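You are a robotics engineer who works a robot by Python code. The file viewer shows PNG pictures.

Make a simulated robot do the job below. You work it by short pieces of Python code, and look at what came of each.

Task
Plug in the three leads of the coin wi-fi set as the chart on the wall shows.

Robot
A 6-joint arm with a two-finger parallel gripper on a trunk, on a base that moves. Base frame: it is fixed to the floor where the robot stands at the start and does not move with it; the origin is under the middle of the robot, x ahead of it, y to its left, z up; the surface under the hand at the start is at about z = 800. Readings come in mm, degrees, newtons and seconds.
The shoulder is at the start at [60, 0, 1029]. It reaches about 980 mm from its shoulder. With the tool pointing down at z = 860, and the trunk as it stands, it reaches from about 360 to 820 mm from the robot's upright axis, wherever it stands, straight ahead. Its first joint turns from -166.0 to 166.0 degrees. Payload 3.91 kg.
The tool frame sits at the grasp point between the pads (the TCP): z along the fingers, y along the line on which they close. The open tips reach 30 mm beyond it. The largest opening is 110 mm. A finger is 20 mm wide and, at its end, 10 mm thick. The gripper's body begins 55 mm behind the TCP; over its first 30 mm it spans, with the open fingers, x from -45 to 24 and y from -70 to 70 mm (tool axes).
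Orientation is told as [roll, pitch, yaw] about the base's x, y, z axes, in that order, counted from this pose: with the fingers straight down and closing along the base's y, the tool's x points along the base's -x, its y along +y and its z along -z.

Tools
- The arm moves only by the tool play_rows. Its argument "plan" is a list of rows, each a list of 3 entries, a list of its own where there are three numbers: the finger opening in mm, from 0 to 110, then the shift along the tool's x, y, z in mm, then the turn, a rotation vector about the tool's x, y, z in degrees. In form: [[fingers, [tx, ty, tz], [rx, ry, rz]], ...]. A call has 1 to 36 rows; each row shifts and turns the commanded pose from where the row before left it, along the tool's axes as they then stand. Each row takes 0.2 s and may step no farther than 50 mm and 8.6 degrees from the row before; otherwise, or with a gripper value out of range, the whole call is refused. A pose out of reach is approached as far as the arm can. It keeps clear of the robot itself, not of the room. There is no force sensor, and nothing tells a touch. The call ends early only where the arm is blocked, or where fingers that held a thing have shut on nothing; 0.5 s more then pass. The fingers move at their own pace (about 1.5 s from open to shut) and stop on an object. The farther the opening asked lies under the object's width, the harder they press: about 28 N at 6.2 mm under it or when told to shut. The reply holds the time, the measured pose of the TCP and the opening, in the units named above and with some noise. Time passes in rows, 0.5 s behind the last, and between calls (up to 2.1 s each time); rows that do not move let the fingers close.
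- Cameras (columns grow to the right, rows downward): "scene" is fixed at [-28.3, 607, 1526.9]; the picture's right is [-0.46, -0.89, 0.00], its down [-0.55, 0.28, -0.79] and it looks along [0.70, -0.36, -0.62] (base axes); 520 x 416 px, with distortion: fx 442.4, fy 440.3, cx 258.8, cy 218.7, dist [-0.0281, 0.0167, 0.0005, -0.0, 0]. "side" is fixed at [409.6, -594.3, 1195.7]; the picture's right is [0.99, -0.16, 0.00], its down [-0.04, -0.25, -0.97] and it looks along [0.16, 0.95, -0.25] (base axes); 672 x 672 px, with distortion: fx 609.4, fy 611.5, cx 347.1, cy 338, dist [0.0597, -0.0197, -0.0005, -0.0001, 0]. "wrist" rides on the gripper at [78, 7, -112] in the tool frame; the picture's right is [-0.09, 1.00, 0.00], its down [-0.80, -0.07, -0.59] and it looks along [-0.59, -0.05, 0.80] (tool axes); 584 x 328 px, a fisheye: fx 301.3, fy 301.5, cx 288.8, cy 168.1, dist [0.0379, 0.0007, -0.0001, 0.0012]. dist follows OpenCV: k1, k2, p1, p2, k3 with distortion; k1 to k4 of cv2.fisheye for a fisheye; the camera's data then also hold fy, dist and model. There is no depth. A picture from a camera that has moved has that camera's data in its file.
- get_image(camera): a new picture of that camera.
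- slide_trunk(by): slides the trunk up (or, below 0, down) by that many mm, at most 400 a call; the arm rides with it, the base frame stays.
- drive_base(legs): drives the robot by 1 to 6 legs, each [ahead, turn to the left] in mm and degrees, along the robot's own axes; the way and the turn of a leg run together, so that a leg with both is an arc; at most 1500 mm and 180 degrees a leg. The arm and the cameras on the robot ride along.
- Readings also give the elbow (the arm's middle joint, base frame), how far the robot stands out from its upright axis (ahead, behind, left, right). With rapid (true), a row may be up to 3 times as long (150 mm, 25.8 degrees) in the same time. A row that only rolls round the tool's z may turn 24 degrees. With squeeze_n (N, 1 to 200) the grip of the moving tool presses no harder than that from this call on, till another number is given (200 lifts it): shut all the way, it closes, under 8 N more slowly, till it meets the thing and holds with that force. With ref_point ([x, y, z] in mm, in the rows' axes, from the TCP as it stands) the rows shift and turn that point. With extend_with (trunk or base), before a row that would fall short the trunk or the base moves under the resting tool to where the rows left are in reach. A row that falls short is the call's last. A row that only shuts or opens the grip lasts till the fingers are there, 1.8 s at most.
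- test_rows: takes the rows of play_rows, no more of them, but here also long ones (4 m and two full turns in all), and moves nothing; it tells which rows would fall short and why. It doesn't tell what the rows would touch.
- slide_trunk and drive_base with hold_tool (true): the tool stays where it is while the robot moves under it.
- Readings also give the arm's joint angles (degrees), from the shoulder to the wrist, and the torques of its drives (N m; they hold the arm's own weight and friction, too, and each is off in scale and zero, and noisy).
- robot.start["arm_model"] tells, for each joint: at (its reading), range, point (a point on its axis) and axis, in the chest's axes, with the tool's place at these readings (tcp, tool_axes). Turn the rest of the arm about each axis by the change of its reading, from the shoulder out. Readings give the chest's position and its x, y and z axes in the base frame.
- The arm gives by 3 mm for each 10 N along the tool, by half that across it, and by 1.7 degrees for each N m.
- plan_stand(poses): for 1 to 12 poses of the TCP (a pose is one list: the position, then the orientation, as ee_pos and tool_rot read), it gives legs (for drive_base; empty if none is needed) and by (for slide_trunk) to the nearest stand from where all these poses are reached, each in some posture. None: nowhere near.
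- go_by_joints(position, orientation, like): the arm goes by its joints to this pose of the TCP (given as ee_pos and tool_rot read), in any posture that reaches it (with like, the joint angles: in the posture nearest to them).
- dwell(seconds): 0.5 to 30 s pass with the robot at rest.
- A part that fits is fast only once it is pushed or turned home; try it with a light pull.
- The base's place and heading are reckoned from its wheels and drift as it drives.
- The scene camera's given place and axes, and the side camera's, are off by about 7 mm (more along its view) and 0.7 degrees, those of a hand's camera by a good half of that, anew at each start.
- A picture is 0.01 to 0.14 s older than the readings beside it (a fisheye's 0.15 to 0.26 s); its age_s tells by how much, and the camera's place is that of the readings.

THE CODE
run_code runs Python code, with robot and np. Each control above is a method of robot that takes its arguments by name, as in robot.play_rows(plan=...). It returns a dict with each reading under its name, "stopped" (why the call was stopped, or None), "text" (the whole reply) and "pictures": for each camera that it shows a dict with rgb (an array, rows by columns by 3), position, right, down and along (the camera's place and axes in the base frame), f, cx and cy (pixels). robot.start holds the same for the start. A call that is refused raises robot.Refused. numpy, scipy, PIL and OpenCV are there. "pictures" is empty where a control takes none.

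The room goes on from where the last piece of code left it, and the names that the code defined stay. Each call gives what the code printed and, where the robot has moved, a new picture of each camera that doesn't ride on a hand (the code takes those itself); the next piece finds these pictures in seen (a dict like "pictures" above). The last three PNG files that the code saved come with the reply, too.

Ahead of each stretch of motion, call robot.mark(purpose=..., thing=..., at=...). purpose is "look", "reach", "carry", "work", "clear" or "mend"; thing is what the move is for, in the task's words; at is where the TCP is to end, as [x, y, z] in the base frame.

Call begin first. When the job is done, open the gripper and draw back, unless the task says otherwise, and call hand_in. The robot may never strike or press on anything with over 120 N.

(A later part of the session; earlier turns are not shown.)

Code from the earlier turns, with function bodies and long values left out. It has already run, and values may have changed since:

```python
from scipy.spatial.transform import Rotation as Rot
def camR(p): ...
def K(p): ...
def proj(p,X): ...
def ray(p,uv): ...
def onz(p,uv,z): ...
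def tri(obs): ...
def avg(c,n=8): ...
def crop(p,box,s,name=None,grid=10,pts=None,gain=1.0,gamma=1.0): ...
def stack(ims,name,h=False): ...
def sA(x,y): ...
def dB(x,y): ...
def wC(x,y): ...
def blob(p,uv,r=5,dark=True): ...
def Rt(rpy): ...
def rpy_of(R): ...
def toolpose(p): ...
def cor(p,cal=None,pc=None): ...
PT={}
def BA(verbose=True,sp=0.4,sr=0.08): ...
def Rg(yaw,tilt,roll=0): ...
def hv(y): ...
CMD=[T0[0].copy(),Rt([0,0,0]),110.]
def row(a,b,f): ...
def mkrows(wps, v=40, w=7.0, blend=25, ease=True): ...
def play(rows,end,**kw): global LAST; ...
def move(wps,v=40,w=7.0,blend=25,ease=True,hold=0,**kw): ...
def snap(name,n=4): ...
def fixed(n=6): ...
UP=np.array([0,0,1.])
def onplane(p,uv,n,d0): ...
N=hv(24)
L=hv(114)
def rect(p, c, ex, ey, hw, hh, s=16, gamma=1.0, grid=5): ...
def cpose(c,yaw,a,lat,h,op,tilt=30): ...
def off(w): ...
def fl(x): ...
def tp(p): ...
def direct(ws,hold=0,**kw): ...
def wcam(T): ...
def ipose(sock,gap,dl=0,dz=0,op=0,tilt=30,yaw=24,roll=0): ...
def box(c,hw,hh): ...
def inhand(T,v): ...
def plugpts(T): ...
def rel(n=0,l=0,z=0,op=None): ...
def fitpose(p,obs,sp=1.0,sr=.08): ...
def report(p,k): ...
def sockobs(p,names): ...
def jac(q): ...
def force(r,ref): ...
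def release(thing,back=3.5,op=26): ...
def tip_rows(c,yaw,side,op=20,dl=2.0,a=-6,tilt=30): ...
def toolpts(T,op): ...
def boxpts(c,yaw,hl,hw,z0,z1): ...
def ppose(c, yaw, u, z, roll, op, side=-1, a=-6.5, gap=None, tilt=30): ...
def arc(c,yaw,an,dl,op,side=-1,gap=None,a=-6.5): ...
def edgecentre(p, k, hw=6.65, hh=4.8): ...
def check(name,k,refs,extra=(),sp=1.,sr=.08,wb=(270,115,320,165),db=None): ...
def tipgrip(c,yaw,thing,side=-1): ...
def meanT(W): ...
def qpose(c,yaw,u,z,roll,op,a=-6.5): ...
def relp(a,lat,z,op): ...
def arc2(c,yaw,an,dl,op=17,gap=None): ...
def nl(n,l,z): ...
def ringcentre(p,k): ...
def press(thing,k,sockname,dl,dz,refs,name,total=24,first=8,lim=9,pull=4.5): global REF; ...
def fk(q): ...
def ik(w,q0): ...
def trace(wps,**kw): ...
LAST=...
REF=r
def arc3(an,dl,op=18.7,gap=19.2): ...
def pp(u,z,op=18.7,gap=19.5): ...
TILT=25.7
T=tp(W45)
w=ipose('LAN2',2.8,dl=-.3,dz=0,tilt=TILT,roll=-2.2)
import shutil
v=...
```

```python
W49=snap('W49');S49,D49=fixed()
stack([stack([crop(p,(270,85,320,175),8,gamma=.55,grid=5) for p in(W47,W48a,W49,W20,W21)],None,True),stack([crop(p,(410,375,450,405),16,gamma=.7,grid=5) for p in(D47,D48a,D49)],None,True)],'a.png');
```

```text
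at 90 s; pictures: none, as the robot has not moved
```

View /workdir/runs/start0/a.png

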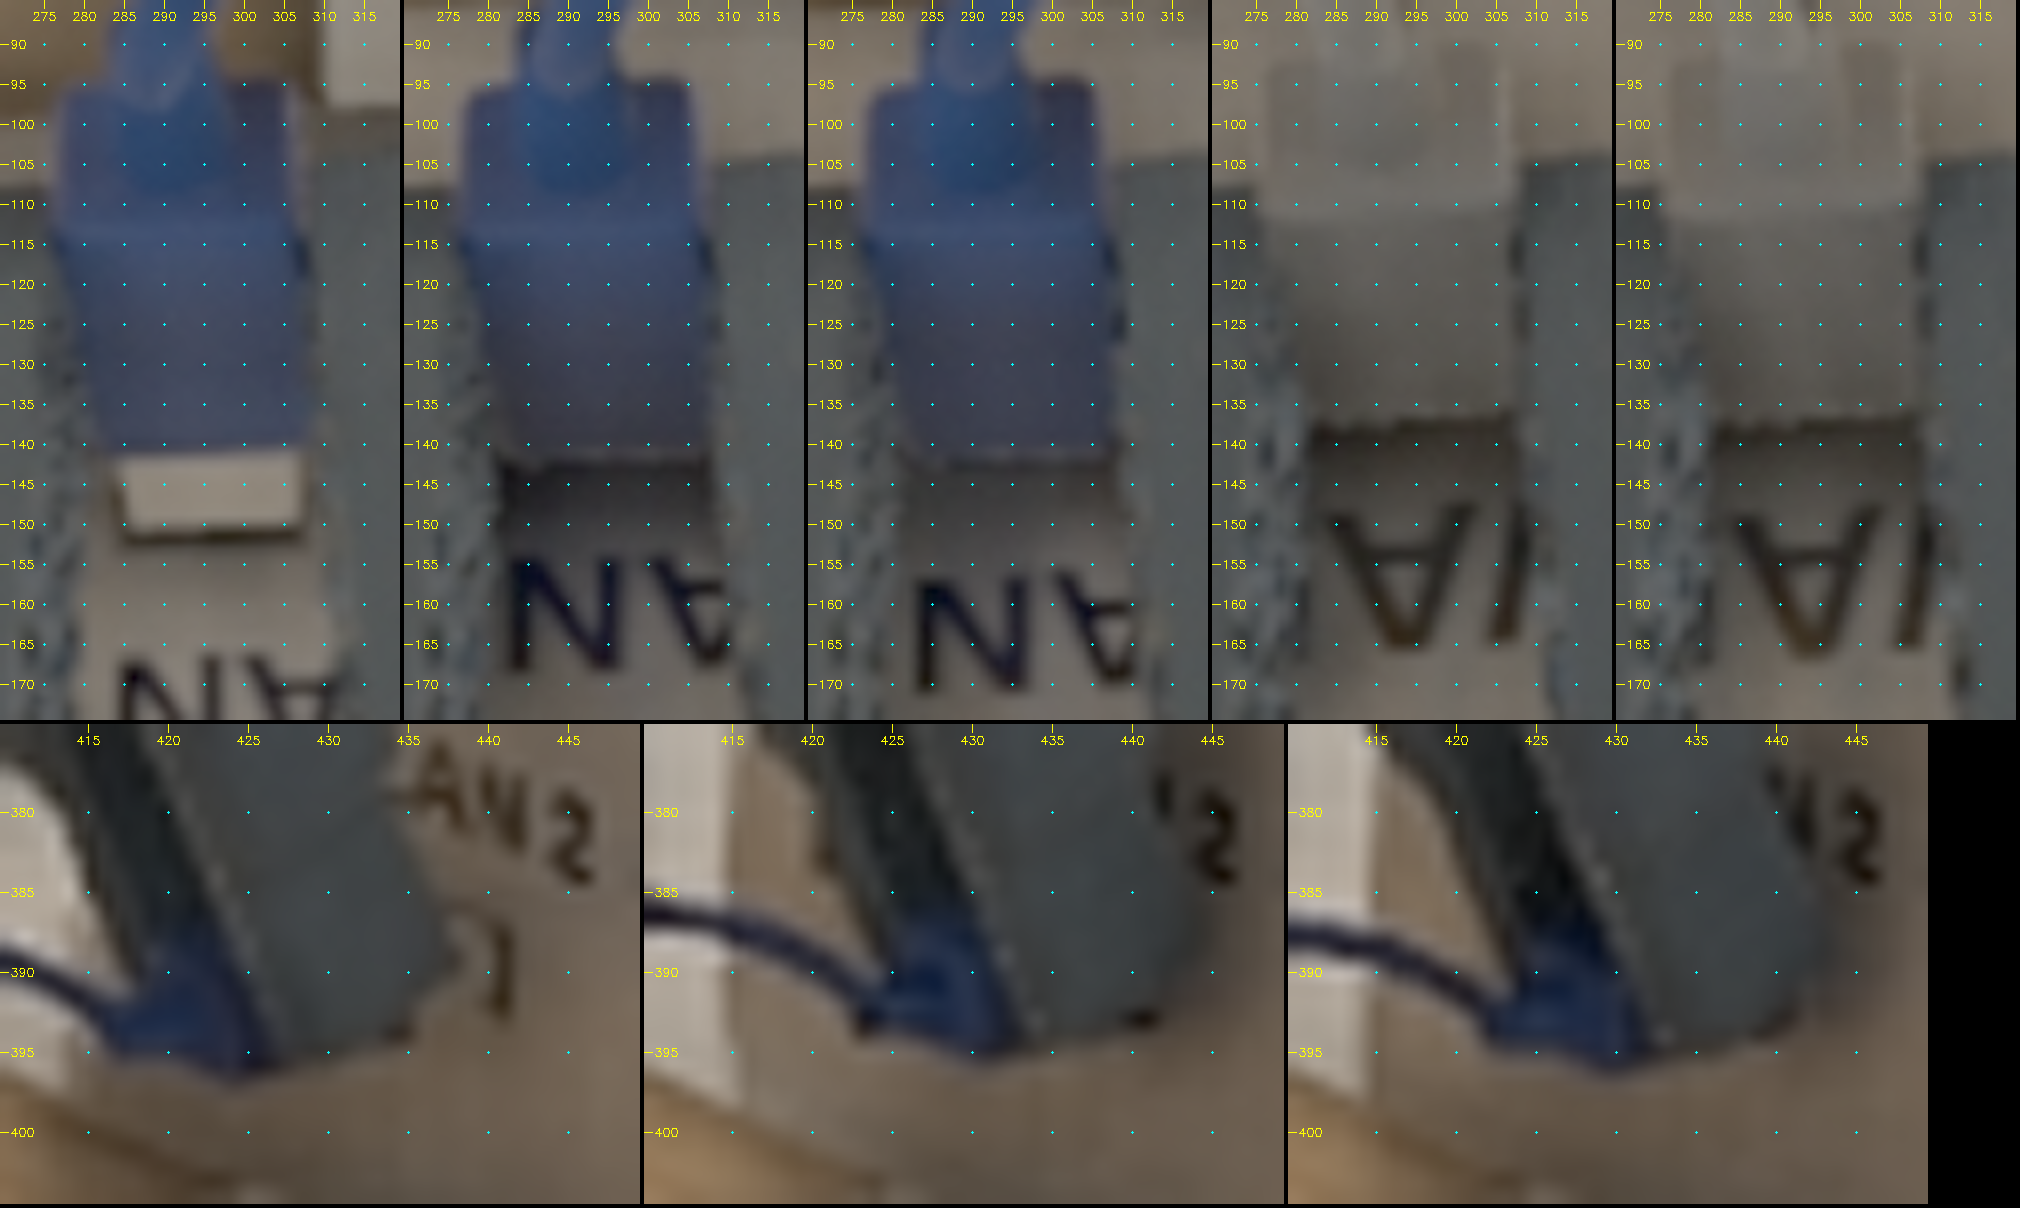

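```python
robot.mark(purpose='work',thing='second plug of the blue lead: press it home in the router LAN 2 socket',at=fl(np.array(LAST['ee_pos'])+N*3))
r=move([rel(18,.7,-.3)],v=4.6,ease=False,hold=1);F=force(r,REF)
check('W50','LAN2',['LAN1','5V','12V'],sp=2,sr=.2)
robot.mark(purpose='work',thing='second plug of the blue lead: light pull to check that it holds',at=fl(np.array(LAST['ee_pos'])))
back=-(np.array(r['ee_pos'])-CMD[0])@N-3.2+4.3;print(back)
r=move([rel(-back,0,0.3)],v=5,ease=False,hold=1);F=force(r,REF)
check('W51','LAN2',['LAN1','5V','12V'],sp=2,sr=.2)
stack([stack([crop(p,(270,85,320,175),8,gamma=.55,grid=5) for p in(W48a,W50,W51)],None,True),stack([crop(p,(410,375,450,405),12,gamma=.7,grid=5) for p in(D48a,D50,D51)],None,True)],'a.png');
stack([crop(S51,(300,220,375,325),9,grid=10),crop(D51,(380,460,475,540),10,grid=10)],'b.png',True);
```

```text
5 rows; stopped None t 91.5 pos [691.5, 354.5, 870.2] err(n,l,z) [-13.8    1.37   5.96] drot [-0.76  1.5  -0.08] open 13.9 tq [3.61, -18.4, 0.12, -17.07, -1.4, -5.57, 0.06] chest [-0.9, -1.2, 929.6]
  force n,l,z [24.49 -3.9   0.48]
LAN1 size 13.512866649108057 9.694059983878969
5V ring 0.8499999999999996 -1.6500000000000004 0.77191657
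12V ring 1.0500000000000007 -1.5500000000000007 0.7686079
pose fit [ 1.02  0.11  0.74 -0.04 -0.03  0.  ] res px [-0.01 -0.01  0.04  0.08 -0.04 -0.07]
nose-sock n,l,z [12.17 -0.53 -0.68]
14.904730084451273
4 rows; stopped None t 92.5 pos [690.5, 353.8, 867.5] err(n,l,z) [-0.1   1.14  2.96] drot [ 0.21 -0.36  0.26] open 13.9 tq [-0.36, -17.15, -0.11, -5.11, -0.07, 1.08, 0.03] chest [0.6, -0.9, 928.2]
  force n,l,z [-8.13 -0.95  1.27]
LAN1 size 13.52591160093868 9.624800374930626
5V ring 1.1500000000000004 -0.34999999999999964 0.7847267
12V ring 1.25 -0.25 0.7702526
pose fit [ 0.68  0.57 -0.18  0.01  0.   -0.03] res px [-0.01 -0.    0.05  0.04 -0.04 -0.04]
nose-sock n,l,z [12.23 -0.43 -0.45]
at 93 s; pictures: scene, side, a.png, b.png
```

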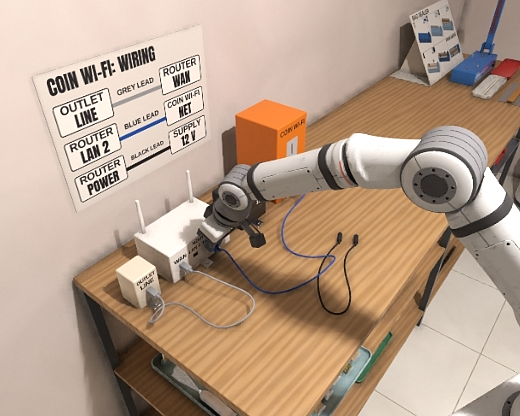

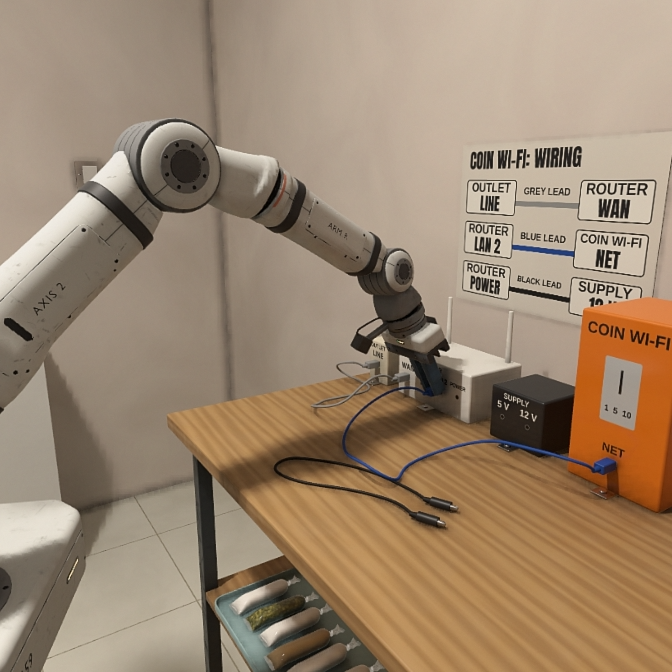

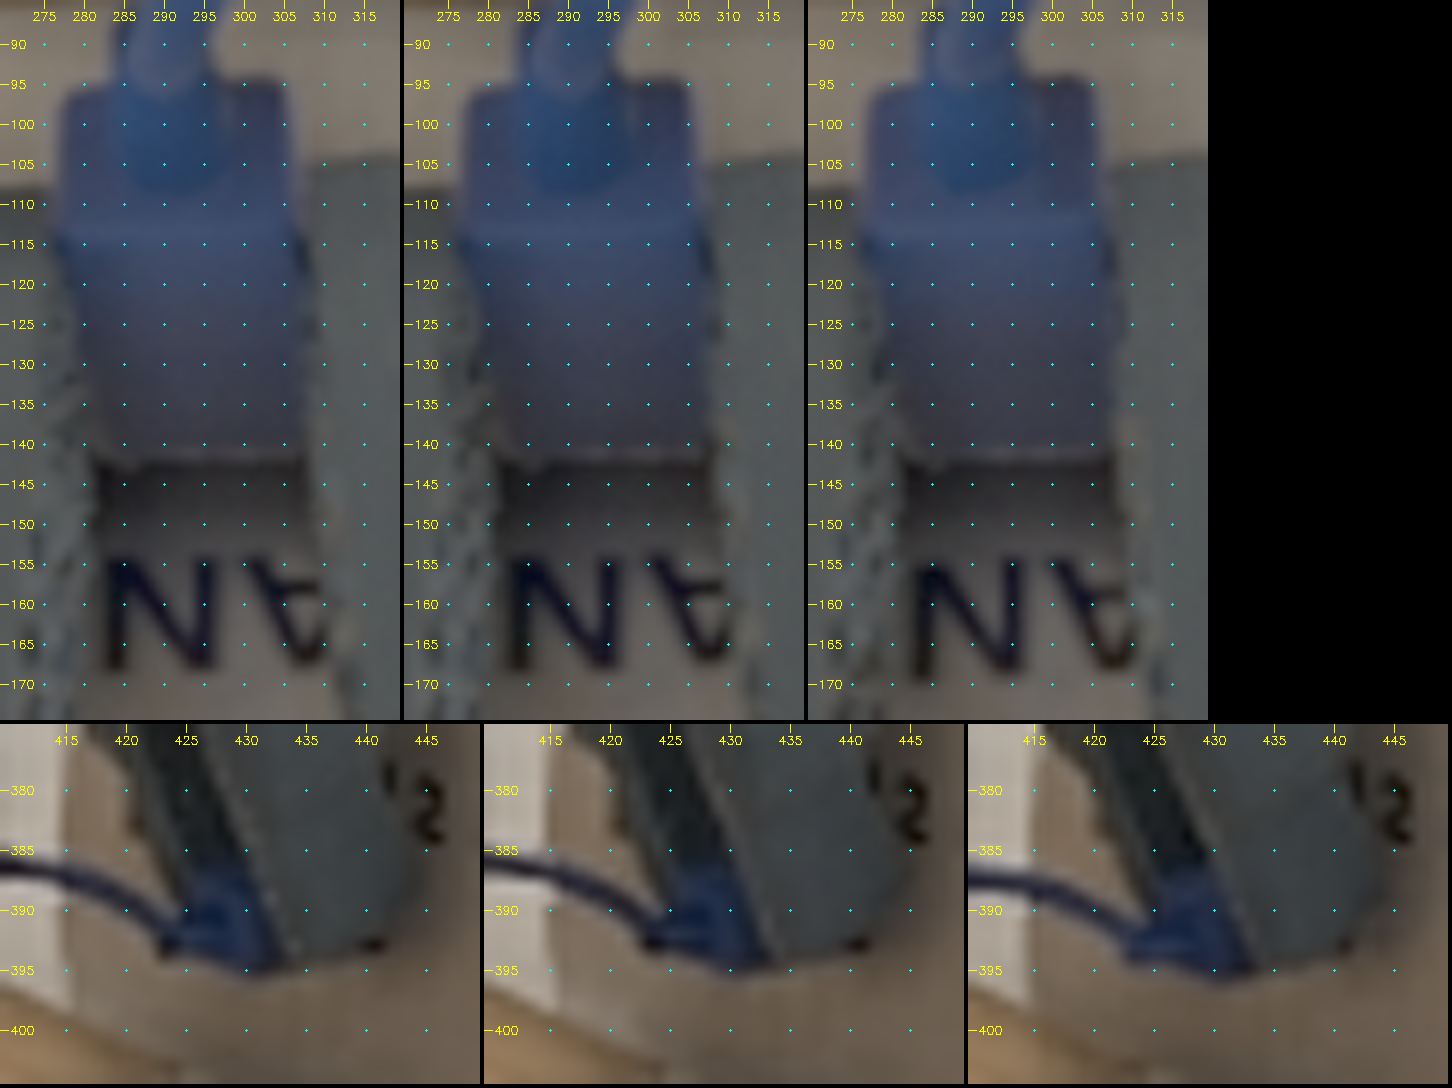

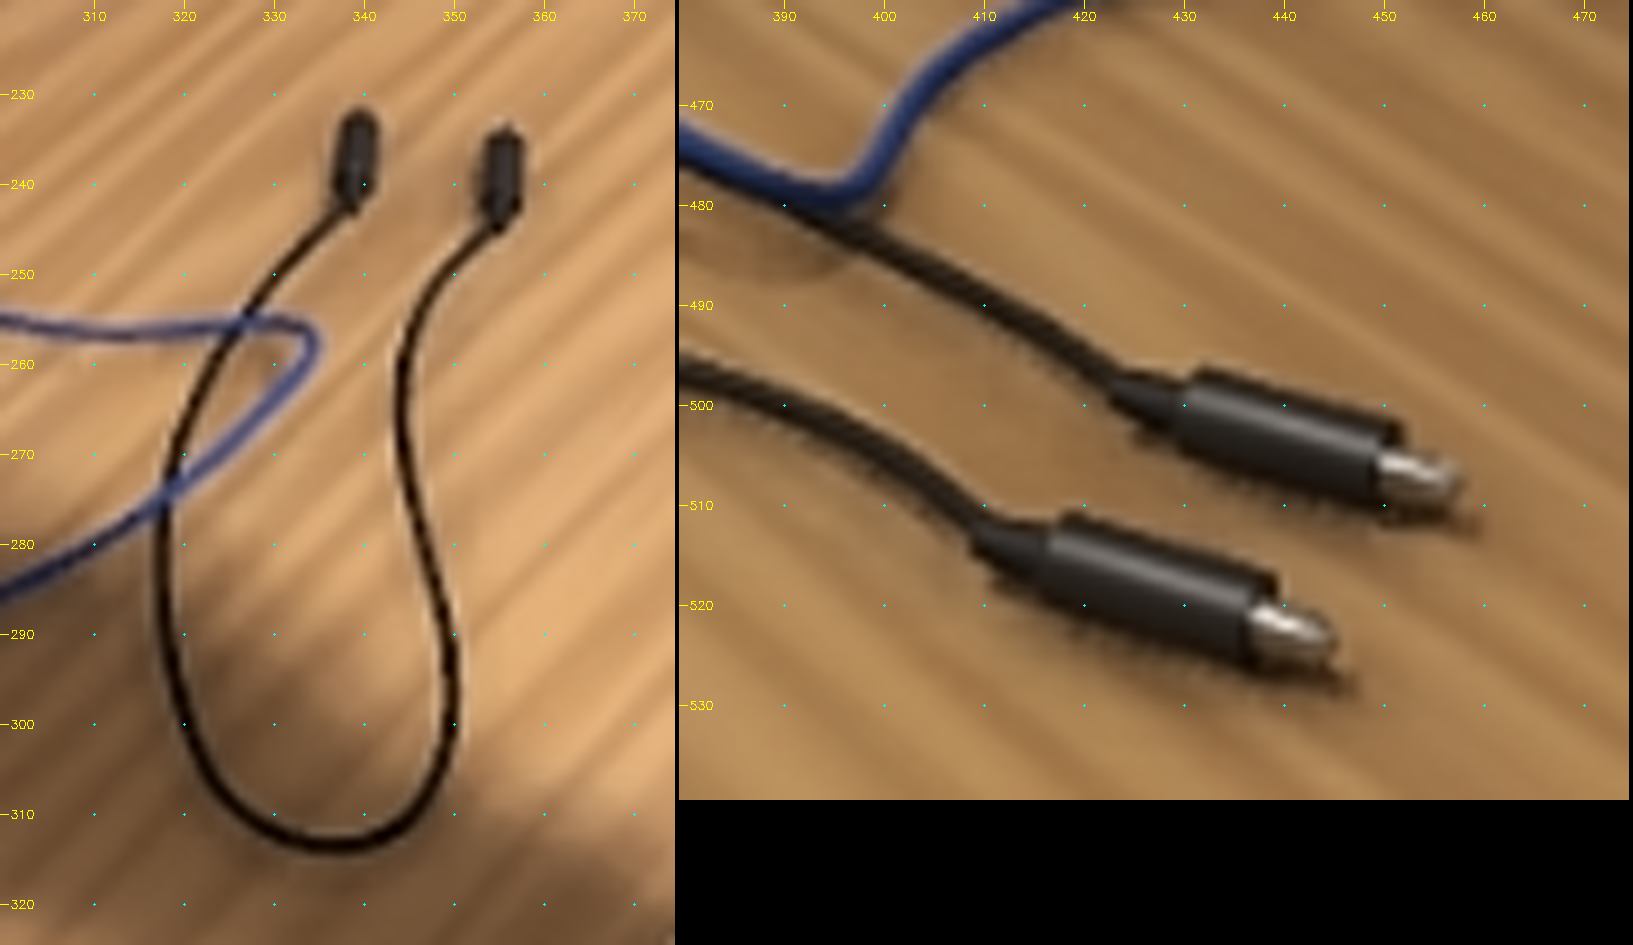

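```python
r=release('second plug of the blue lead',3.5)
CMD[0]=CMD[0]+(N*-2.9+L*1.2+UP*2.4)
kc=PT['k1'].copy();ky=-41;OFF=np.array([0,0,-.5]);TILT=20
w=off(cpose(kc,ky,-9,0,20,24,TILT))
wps=[rel(-22,0,64,26),(w[0]+UP*70-hv(ky)*20,Rg(ky+8,TILT),24),w]
t=robot.test_rows(plan=mkrows(wps,v=36,blend=40));print(t['text'])
if 'every row' in t['text']:
    robot.mark(purpose='reach',thing='first plug of the black lead',at=fl(w[0]-UP*19))
    r=move(wps,v=36,blend=40,hold=1);REF=r
    W52=snap('W52');S52,D52=fixed();Tm=meanT(W52);print(Tm[0]-CMD[0],OFF)
    pts=toolpts(Tm,r['opening'])+[kc+hv(ky)*a for a in(-15,0,15,26)]
    stack([crop(W52,(190,30,350,150),8,gamma=.7,grid=5,pts=proj(wcam(Tm),pts)),crop(D52,(405,465,470,530),13,gamma=.7,grid=5,pts=proj(cor(D52),pts))],'a.png',True);
```

```text
2 rows; stopped None t 93.4 pos [690.9, 354.3, 868.5] err(n,l,z) [-3.03  1.44  3.96] drot [-0.41 -0.1  -0.36] open 26.2 tq [-0.63, -16.5, 0.07, -8.22, -0.11, -0.28, 0.03] chest [0.1, -0.8, 928.9]
every row is in reach
15 rows; stopped None t 96.8 pos [616.1, 60.7, 856.1] err(n,l,z) [ 0.5  -0.32  3.66] drot [-0.07  0.06 -0.13] open 23.0 tq [-0.9, -13.49, 0.29, -6.59, -0.28, -0.2, 0.0] chest [-0.0, -0.8, 928.9]
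[0.31 0.57 1.81] [ 0.   0.  -0.5]
at 97 s; pictures: scene, side
```

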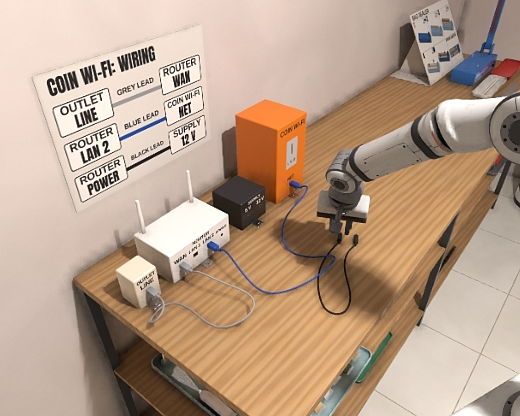

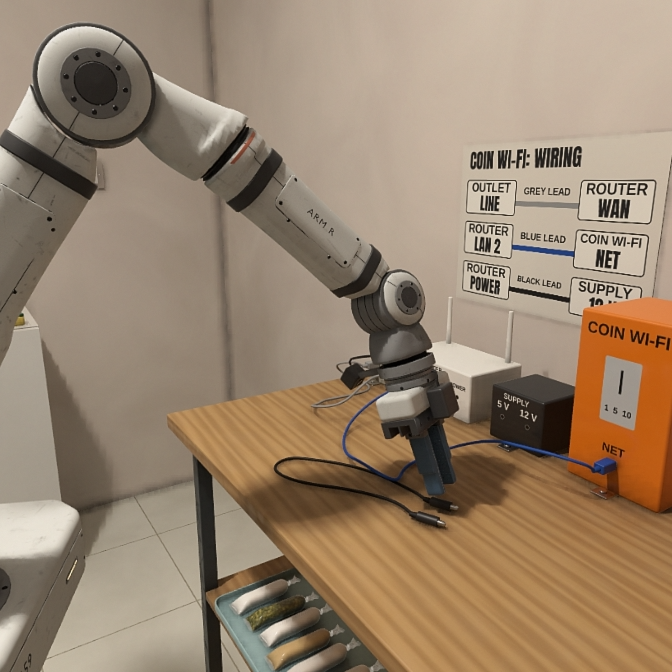

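View /workdir/runs/start0/a.png

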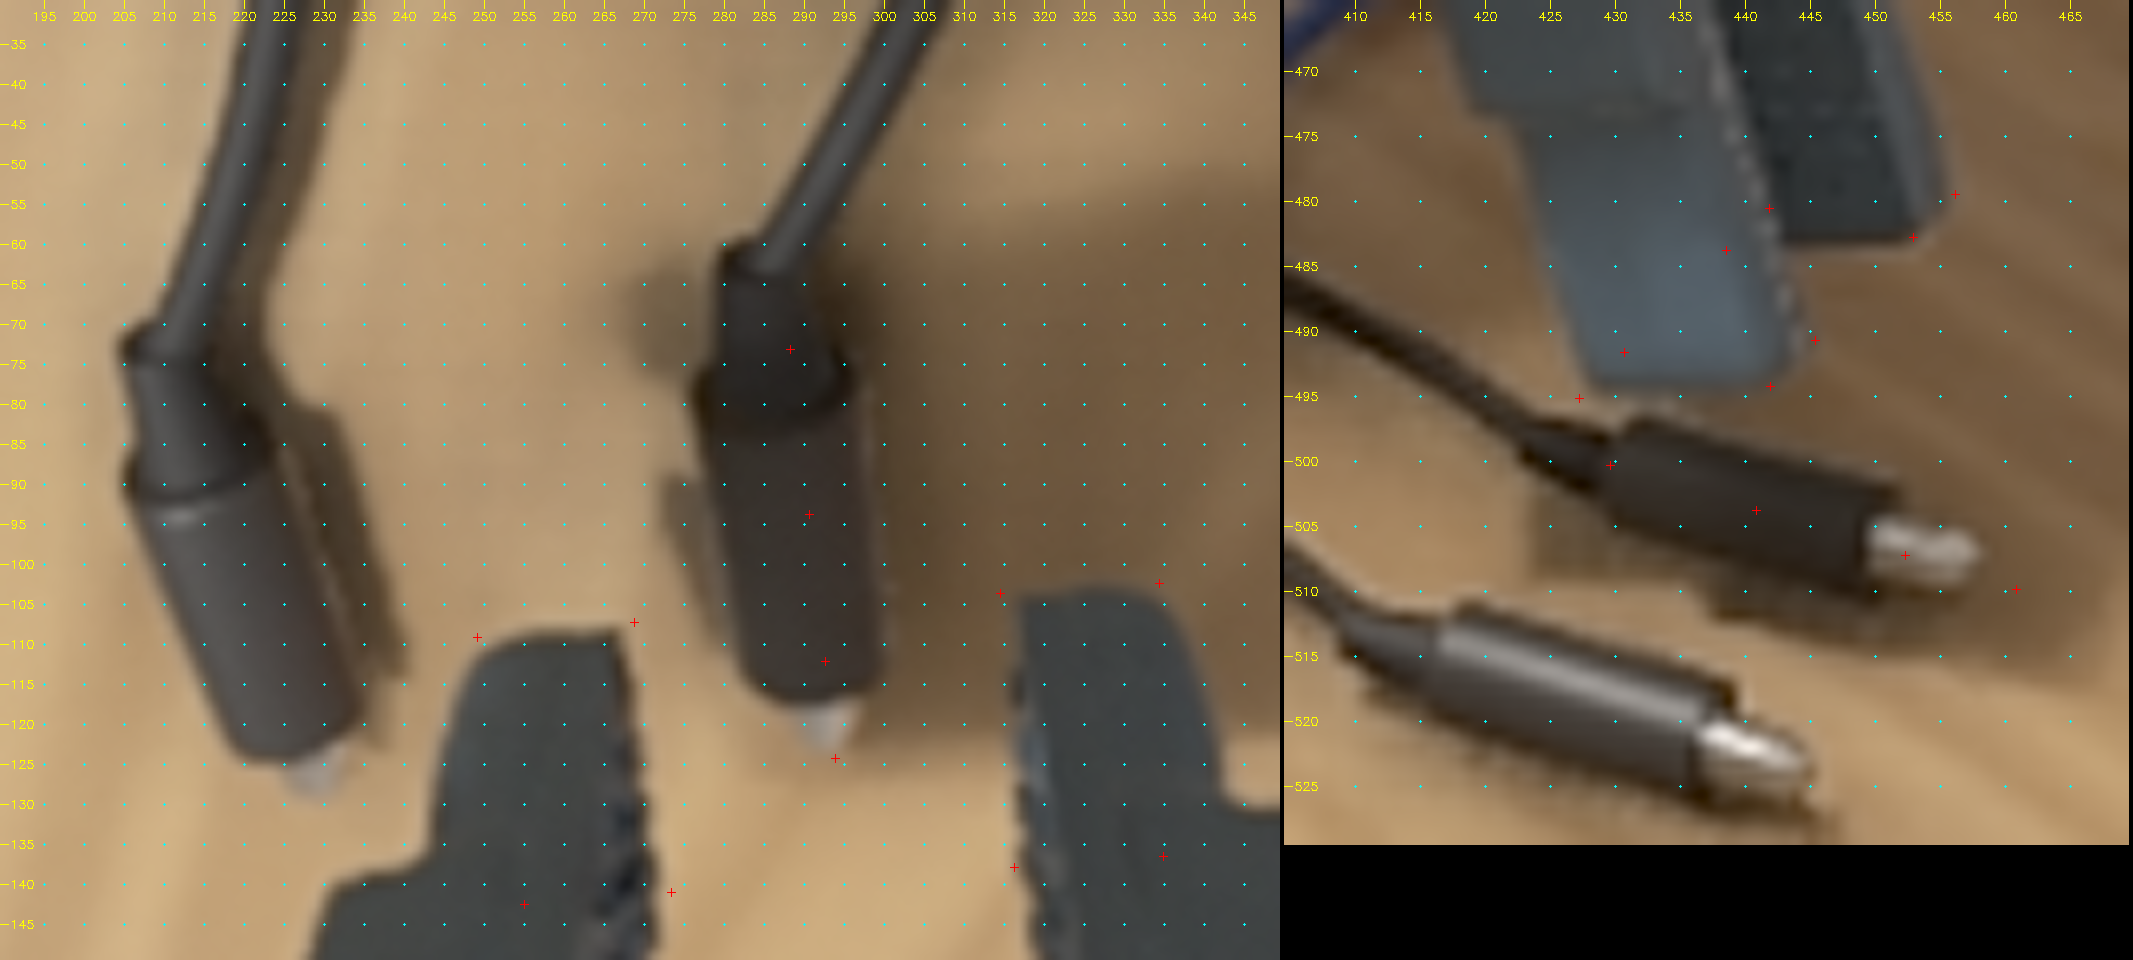

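```python
KP={}
for nm,wv,dv in[('r1',(286.5,77.5),(430.7,500.8)),('f1',(291,111),(450.7,506.3)),('t1',(292.2,121),(456.7,507.5)),('r2',(214.8,87),(417,515.5)),('f2',(227,118),(438,521.5)),('t2',(230,126.5),(444,523.3))]:
    KP[nm],e=tri([(wcam(Tm),wv),(cor(D52),dv)]);print(nm,KP[nm],e)
for i in'12':
    d=KP['f'+i]-KP['r'+i];print(np.linalg.norm(d),np.degrees(np.arctan2(d[1],d[0])),np.linalg.norm(KP['t'+i]-KP['f'+i]))
kc=(KP['r1']+KP['f1'])/2;OFF=Tm[0]-CMD[0]
w=off(cpose(kc,ky,-8.3,0,0.3,17,TILT))
r=move([w],v=8);force(r,REF)
r=direct([(CMD[0],CMD[1],0)],hold=1);force(r,REF)
W53=snap('W53');S53,D53=fixed();Tm=meanT(W53);print(Tm[0]-CMD[0],OFF)
Rp=Rg(0,TILT)
for k in('r1','f1','t1'): print(k,Rp@Tm[1].T@(KP[k]-Tm[0]))
pts=toolpts(Tm,r['opening'])+[KP[k] for k in('r1','f1','t1')]
stack([crop(W53,(260,60,330,160),8,gamma=.6,grid=5,pts=proj(wcam(Tm),pts)),crop(D53,(410,480,470,530),16,gamma=.7,grid=5,pts=proj(cor(D53),pts))],'k1.png',True);
```

```text
r1 [612.43  61.79 804.7 ] [array([-0.2, -0.2]), array([ 0.1, -0.1])]
f1 [632.33  45.15 804.95] [array([0.2, 0.2]), array([-0.1,  0.1])]
t1 [638.21  40.07 805.86] [array([0.1, 0.1]), array([-0.,  0.])]
r2 [587.08  31.25 804.94] [array([-0.5, -0.5]), array([ 0.3, -0.1])]
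f2 [607.3   14.93 804.98] [array([0.1, 0.1]), array([-0.1,  0. ])]
t2 [613.01  10.   805.22] [array([0., 0.]), array([-0.,  0.])]
25.945195202340507 -39.8923869325243 7.823455004296917
25.981509043276404 -38.90646420799778 7.558514718443529
5 rows; stopped None t 98.0 pos [614.7, 57.8, 832.6] err(n,l,z) [-0.87 -0.84  2.17] drot [ 0.07 -0.06  0.03] open 17.0 tq [-0.78, -13.39, 0.1, -6.14, -0.25, -0.12, 0.06] chest [0.1, -0.7, 928.9]
  force n,l,z [-0.39  0.03 -0.47]
2 rows; stopped None t 99.0 pos [614.2, 58.7, 832.3] err(n,l,z) [-0.96  0.19  1.87] drot [ 0.07 -0.06  0.03] open 10.4 tq [-0.58, -13.25, 0.0, -6.68, -0.25, -0.11, 0.0] chest [0.2, -0.8, 928.8]
  force n,l,z [-0.25 -0.18  0.04]
[-0.59 -0.12  0.07] [0.31 0.57 1.81]
r1 [ -3.58   0.86 -25.8 ]
f1 [ 22.36   1.36 -25.55]
t1 [ 30.13   1.38 -24.64]
at 99 s; pictures: scene, side, k1.png
```

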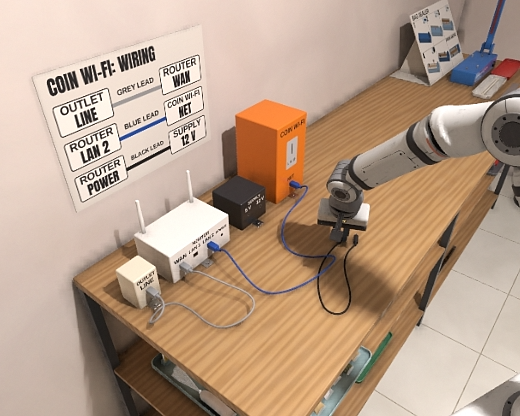

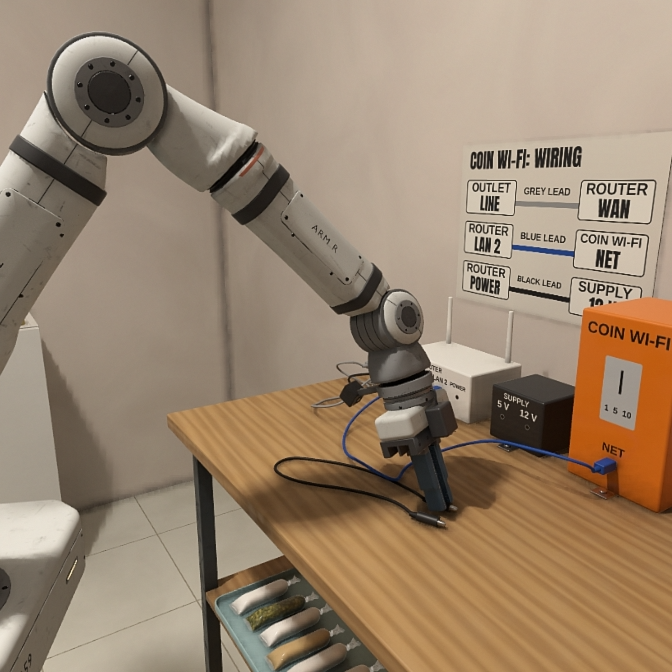

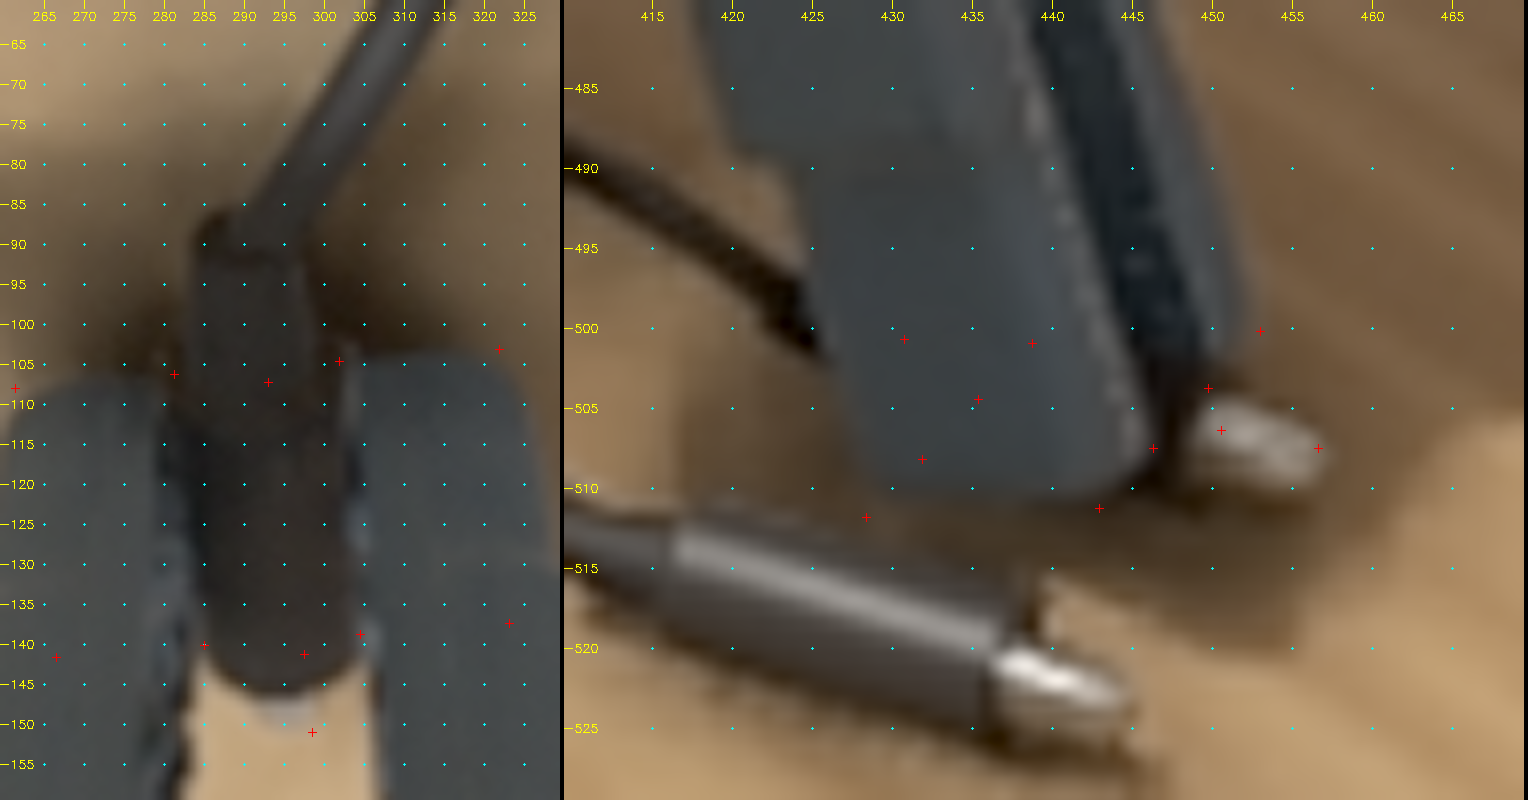

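```python
NOSE=np.array([30.7,0,-26.3])
def plugpts(T): return [inhand(T,NOSE+[x,r*np.cos(a),r*np.sin(a)]) for x,r in((0,2.75),(-8.4,5.2),(-34.4,5.2)) for a in np.arange(4)*np.pi/2]
w=ipose('POWER',18,tilt=TILT)
p0=CMD[0].copy();print(p0@N-799.5,p0@L)
wps=[(p0+UP*30-N*5,Rg(ky+2,TILT),0),(nl(-262,-135,140),Rg(-22,TILT),0),(nl(-195,-25,145),Rg(10,TILT),0),(nl(-78,-3,92),Rg(24,TILT),0),w]
t=robot.test_rows(plan=mkrows(wps,v=28,blend=45));print(t['text'])
if 'every row' in t['text']:
    robot.mark(purpose='carry',thing='first plug of the black lead, to the router POWER socket',at=fl(ipose('POWER',-8,tilt=TILT)[0]))
    r=move(wps,v=28,blend=45,hold=2)
    v=check('W54','POWER',['POWER','5V','12V'],wb=(265,85,325,180),db=(410,375,470,420))
    shutil.copy('a.png','k2.png');crop(W54,(0,0,584,328),3,'k3.png',grid=20);
```

```text
-213.56396030939084 -196.38248028936167
every row is in reach
20 rows; stopped None t 103.3 pos [687.3, 304.1, 865.9] err(n,l,z) [0.68 0.41 1.13] drot [-0.26 -0.11 -0.  ] open 10.4 tq [-0.28, -16.56, 0.08, -7.81, 0.1, -0.36, 0.0] chest [0.2, -0.7, 928.8]
5V ring 0.25 -0.8499999999999996 0.7691648
12V ring 0.15000000000000036 -0.75 0.7308718
pose fit [ 0.3   0.12  0.65  0.01  0.   -0.02] res px [-0.02  0.04  0.09  0.02 -0.08 -0.06]
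nose-sock n,l,z [-17.15  -0.54   0.01]
at 103 s; pictures: scene, side, a.png, k2.png, k3.png
```

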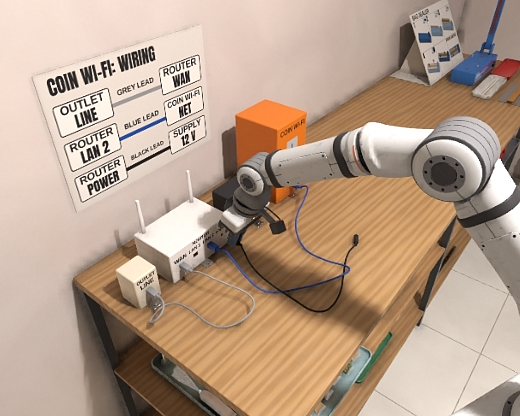

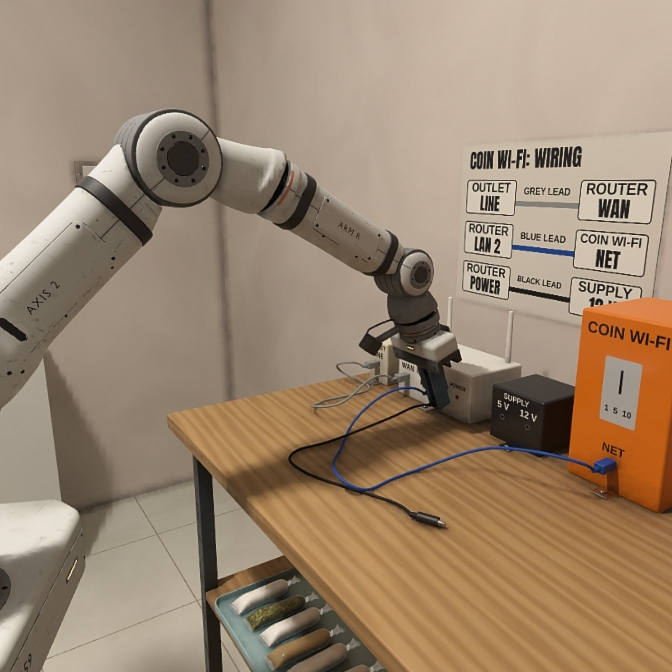

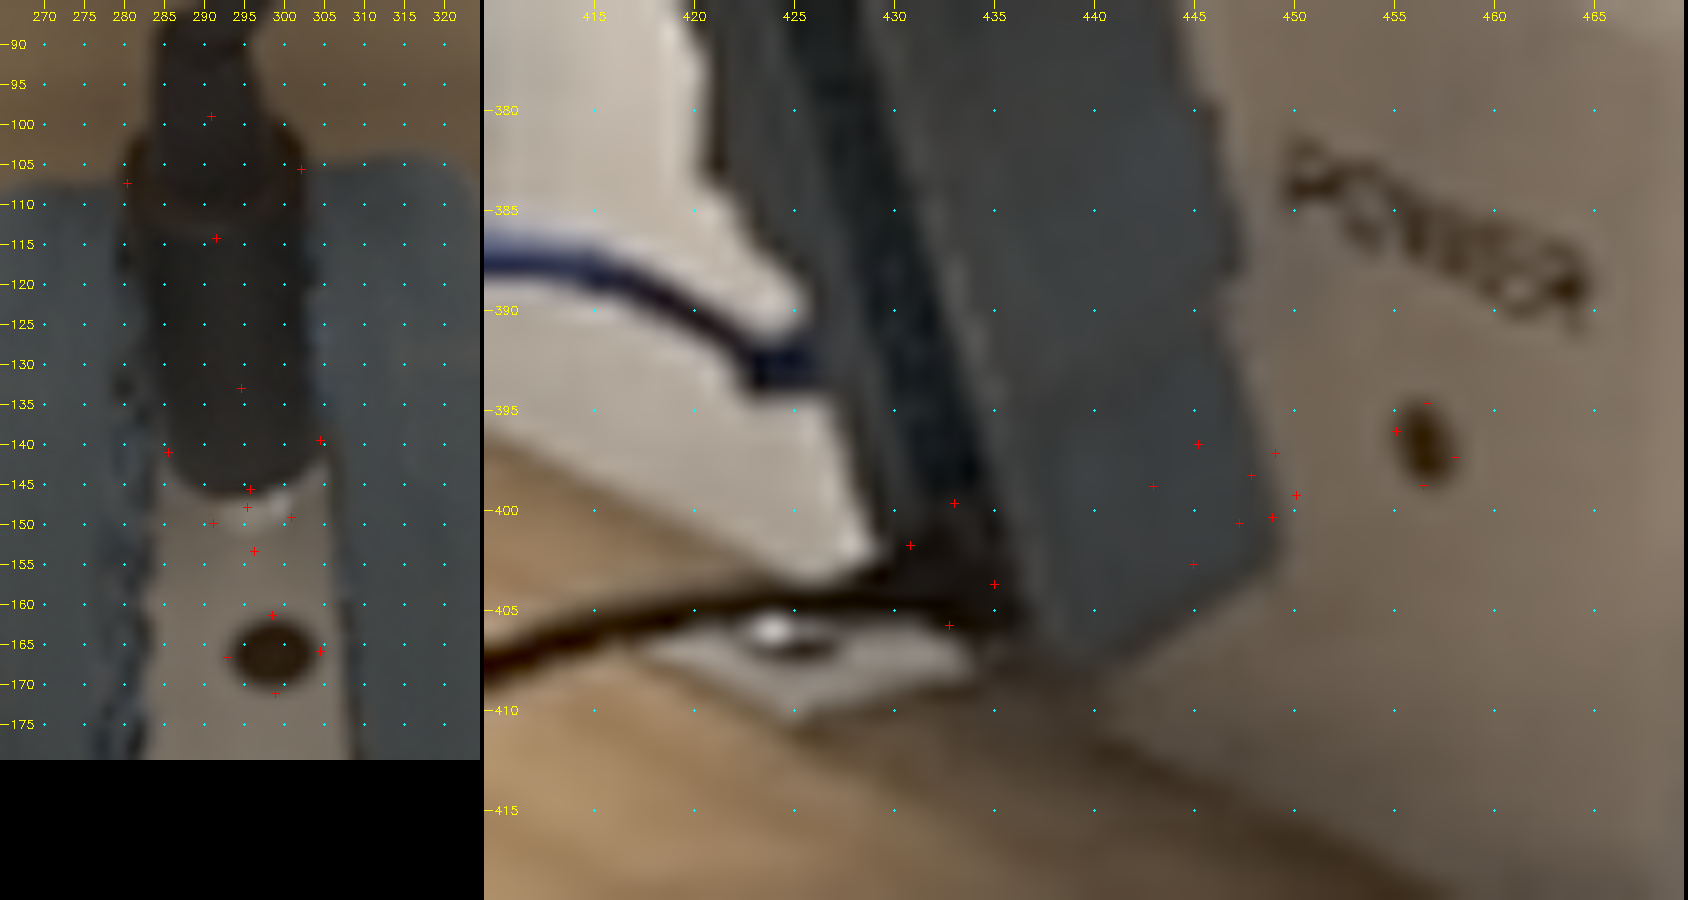

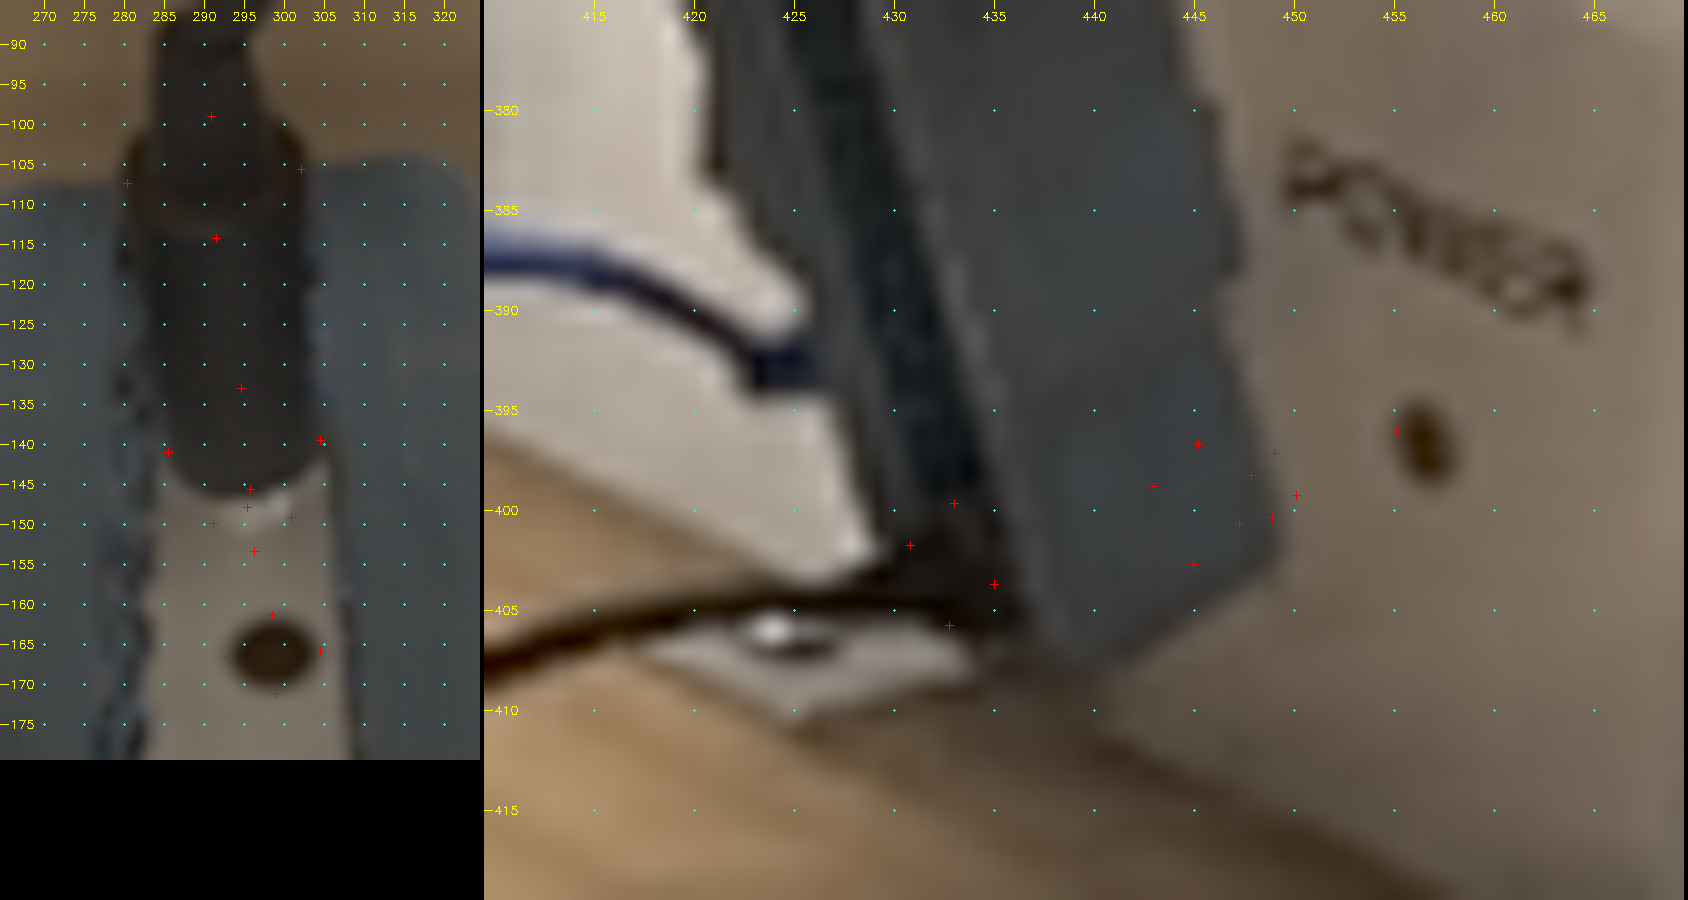

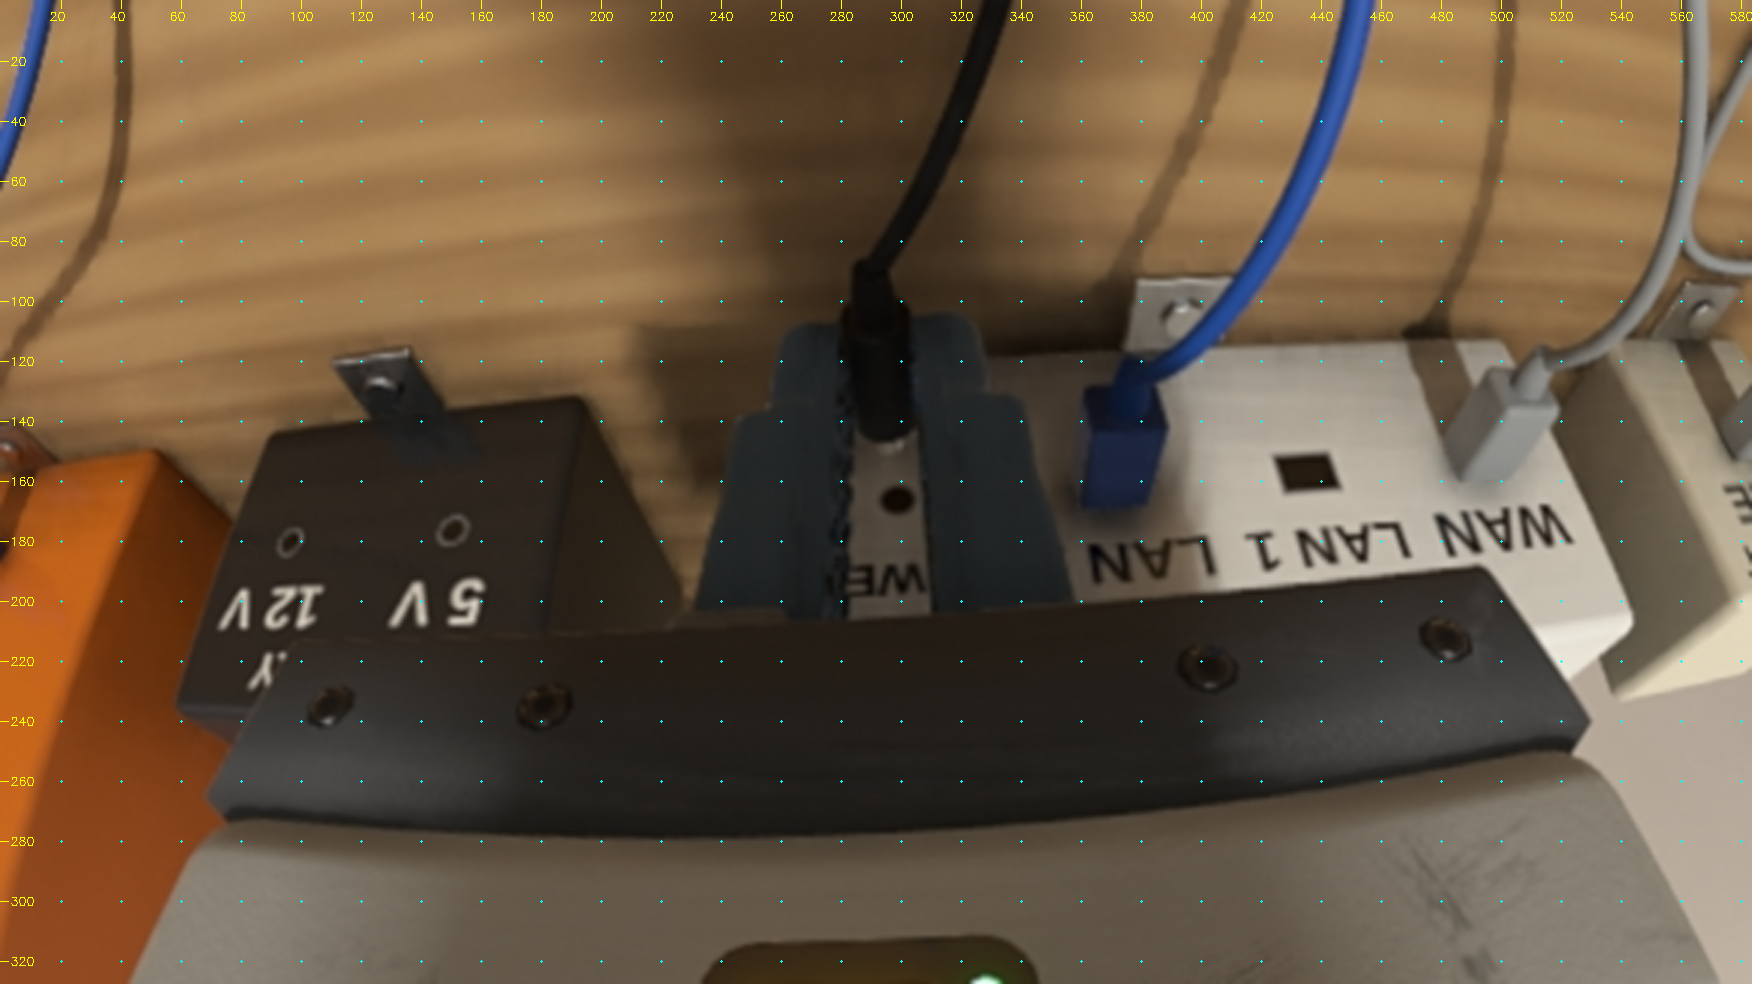

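```python
NOSE=np.array([30.7,-.2,-26.5])
r=move([rel(14.7,.7,0)],v=8,hold=2)
v=check('W55','POWER',['LAN1','5V','12V'],wb=(275,125,315,170),sp=2);shutil.copy('a.png','k4.png')
```

```text
6 rows; stopped None t 104.5 pos [702.0, 309.2, 866.8] err(n,l,z) [ 1.48 -1.61  2.03] drot [-0.34 -0.15 -0.14] open 10.4 tq [-0.63, -17.49, 0.08, -7.68, 0.05, -0.44, 0.06] chest [0.2, -0.7, 928.8]
LAN1 size 13.12013668167118 9.084695964439202
5V ring -0.15000000000000036 -0.6500000000000004 0.75144553
12V ring -0.25 -0.5500000000000007 0.7548564
pose fit [ 0.07 -0.14  0.67  0.01  0.01 -0.02] res px [-0.    0.02  0.02  0.03 -0.03 -0.05]
nose-sock n,l,z [-1.79 -0.06  0.29]
at 105 s; pictures: scene, side, a.png, k4.png
```

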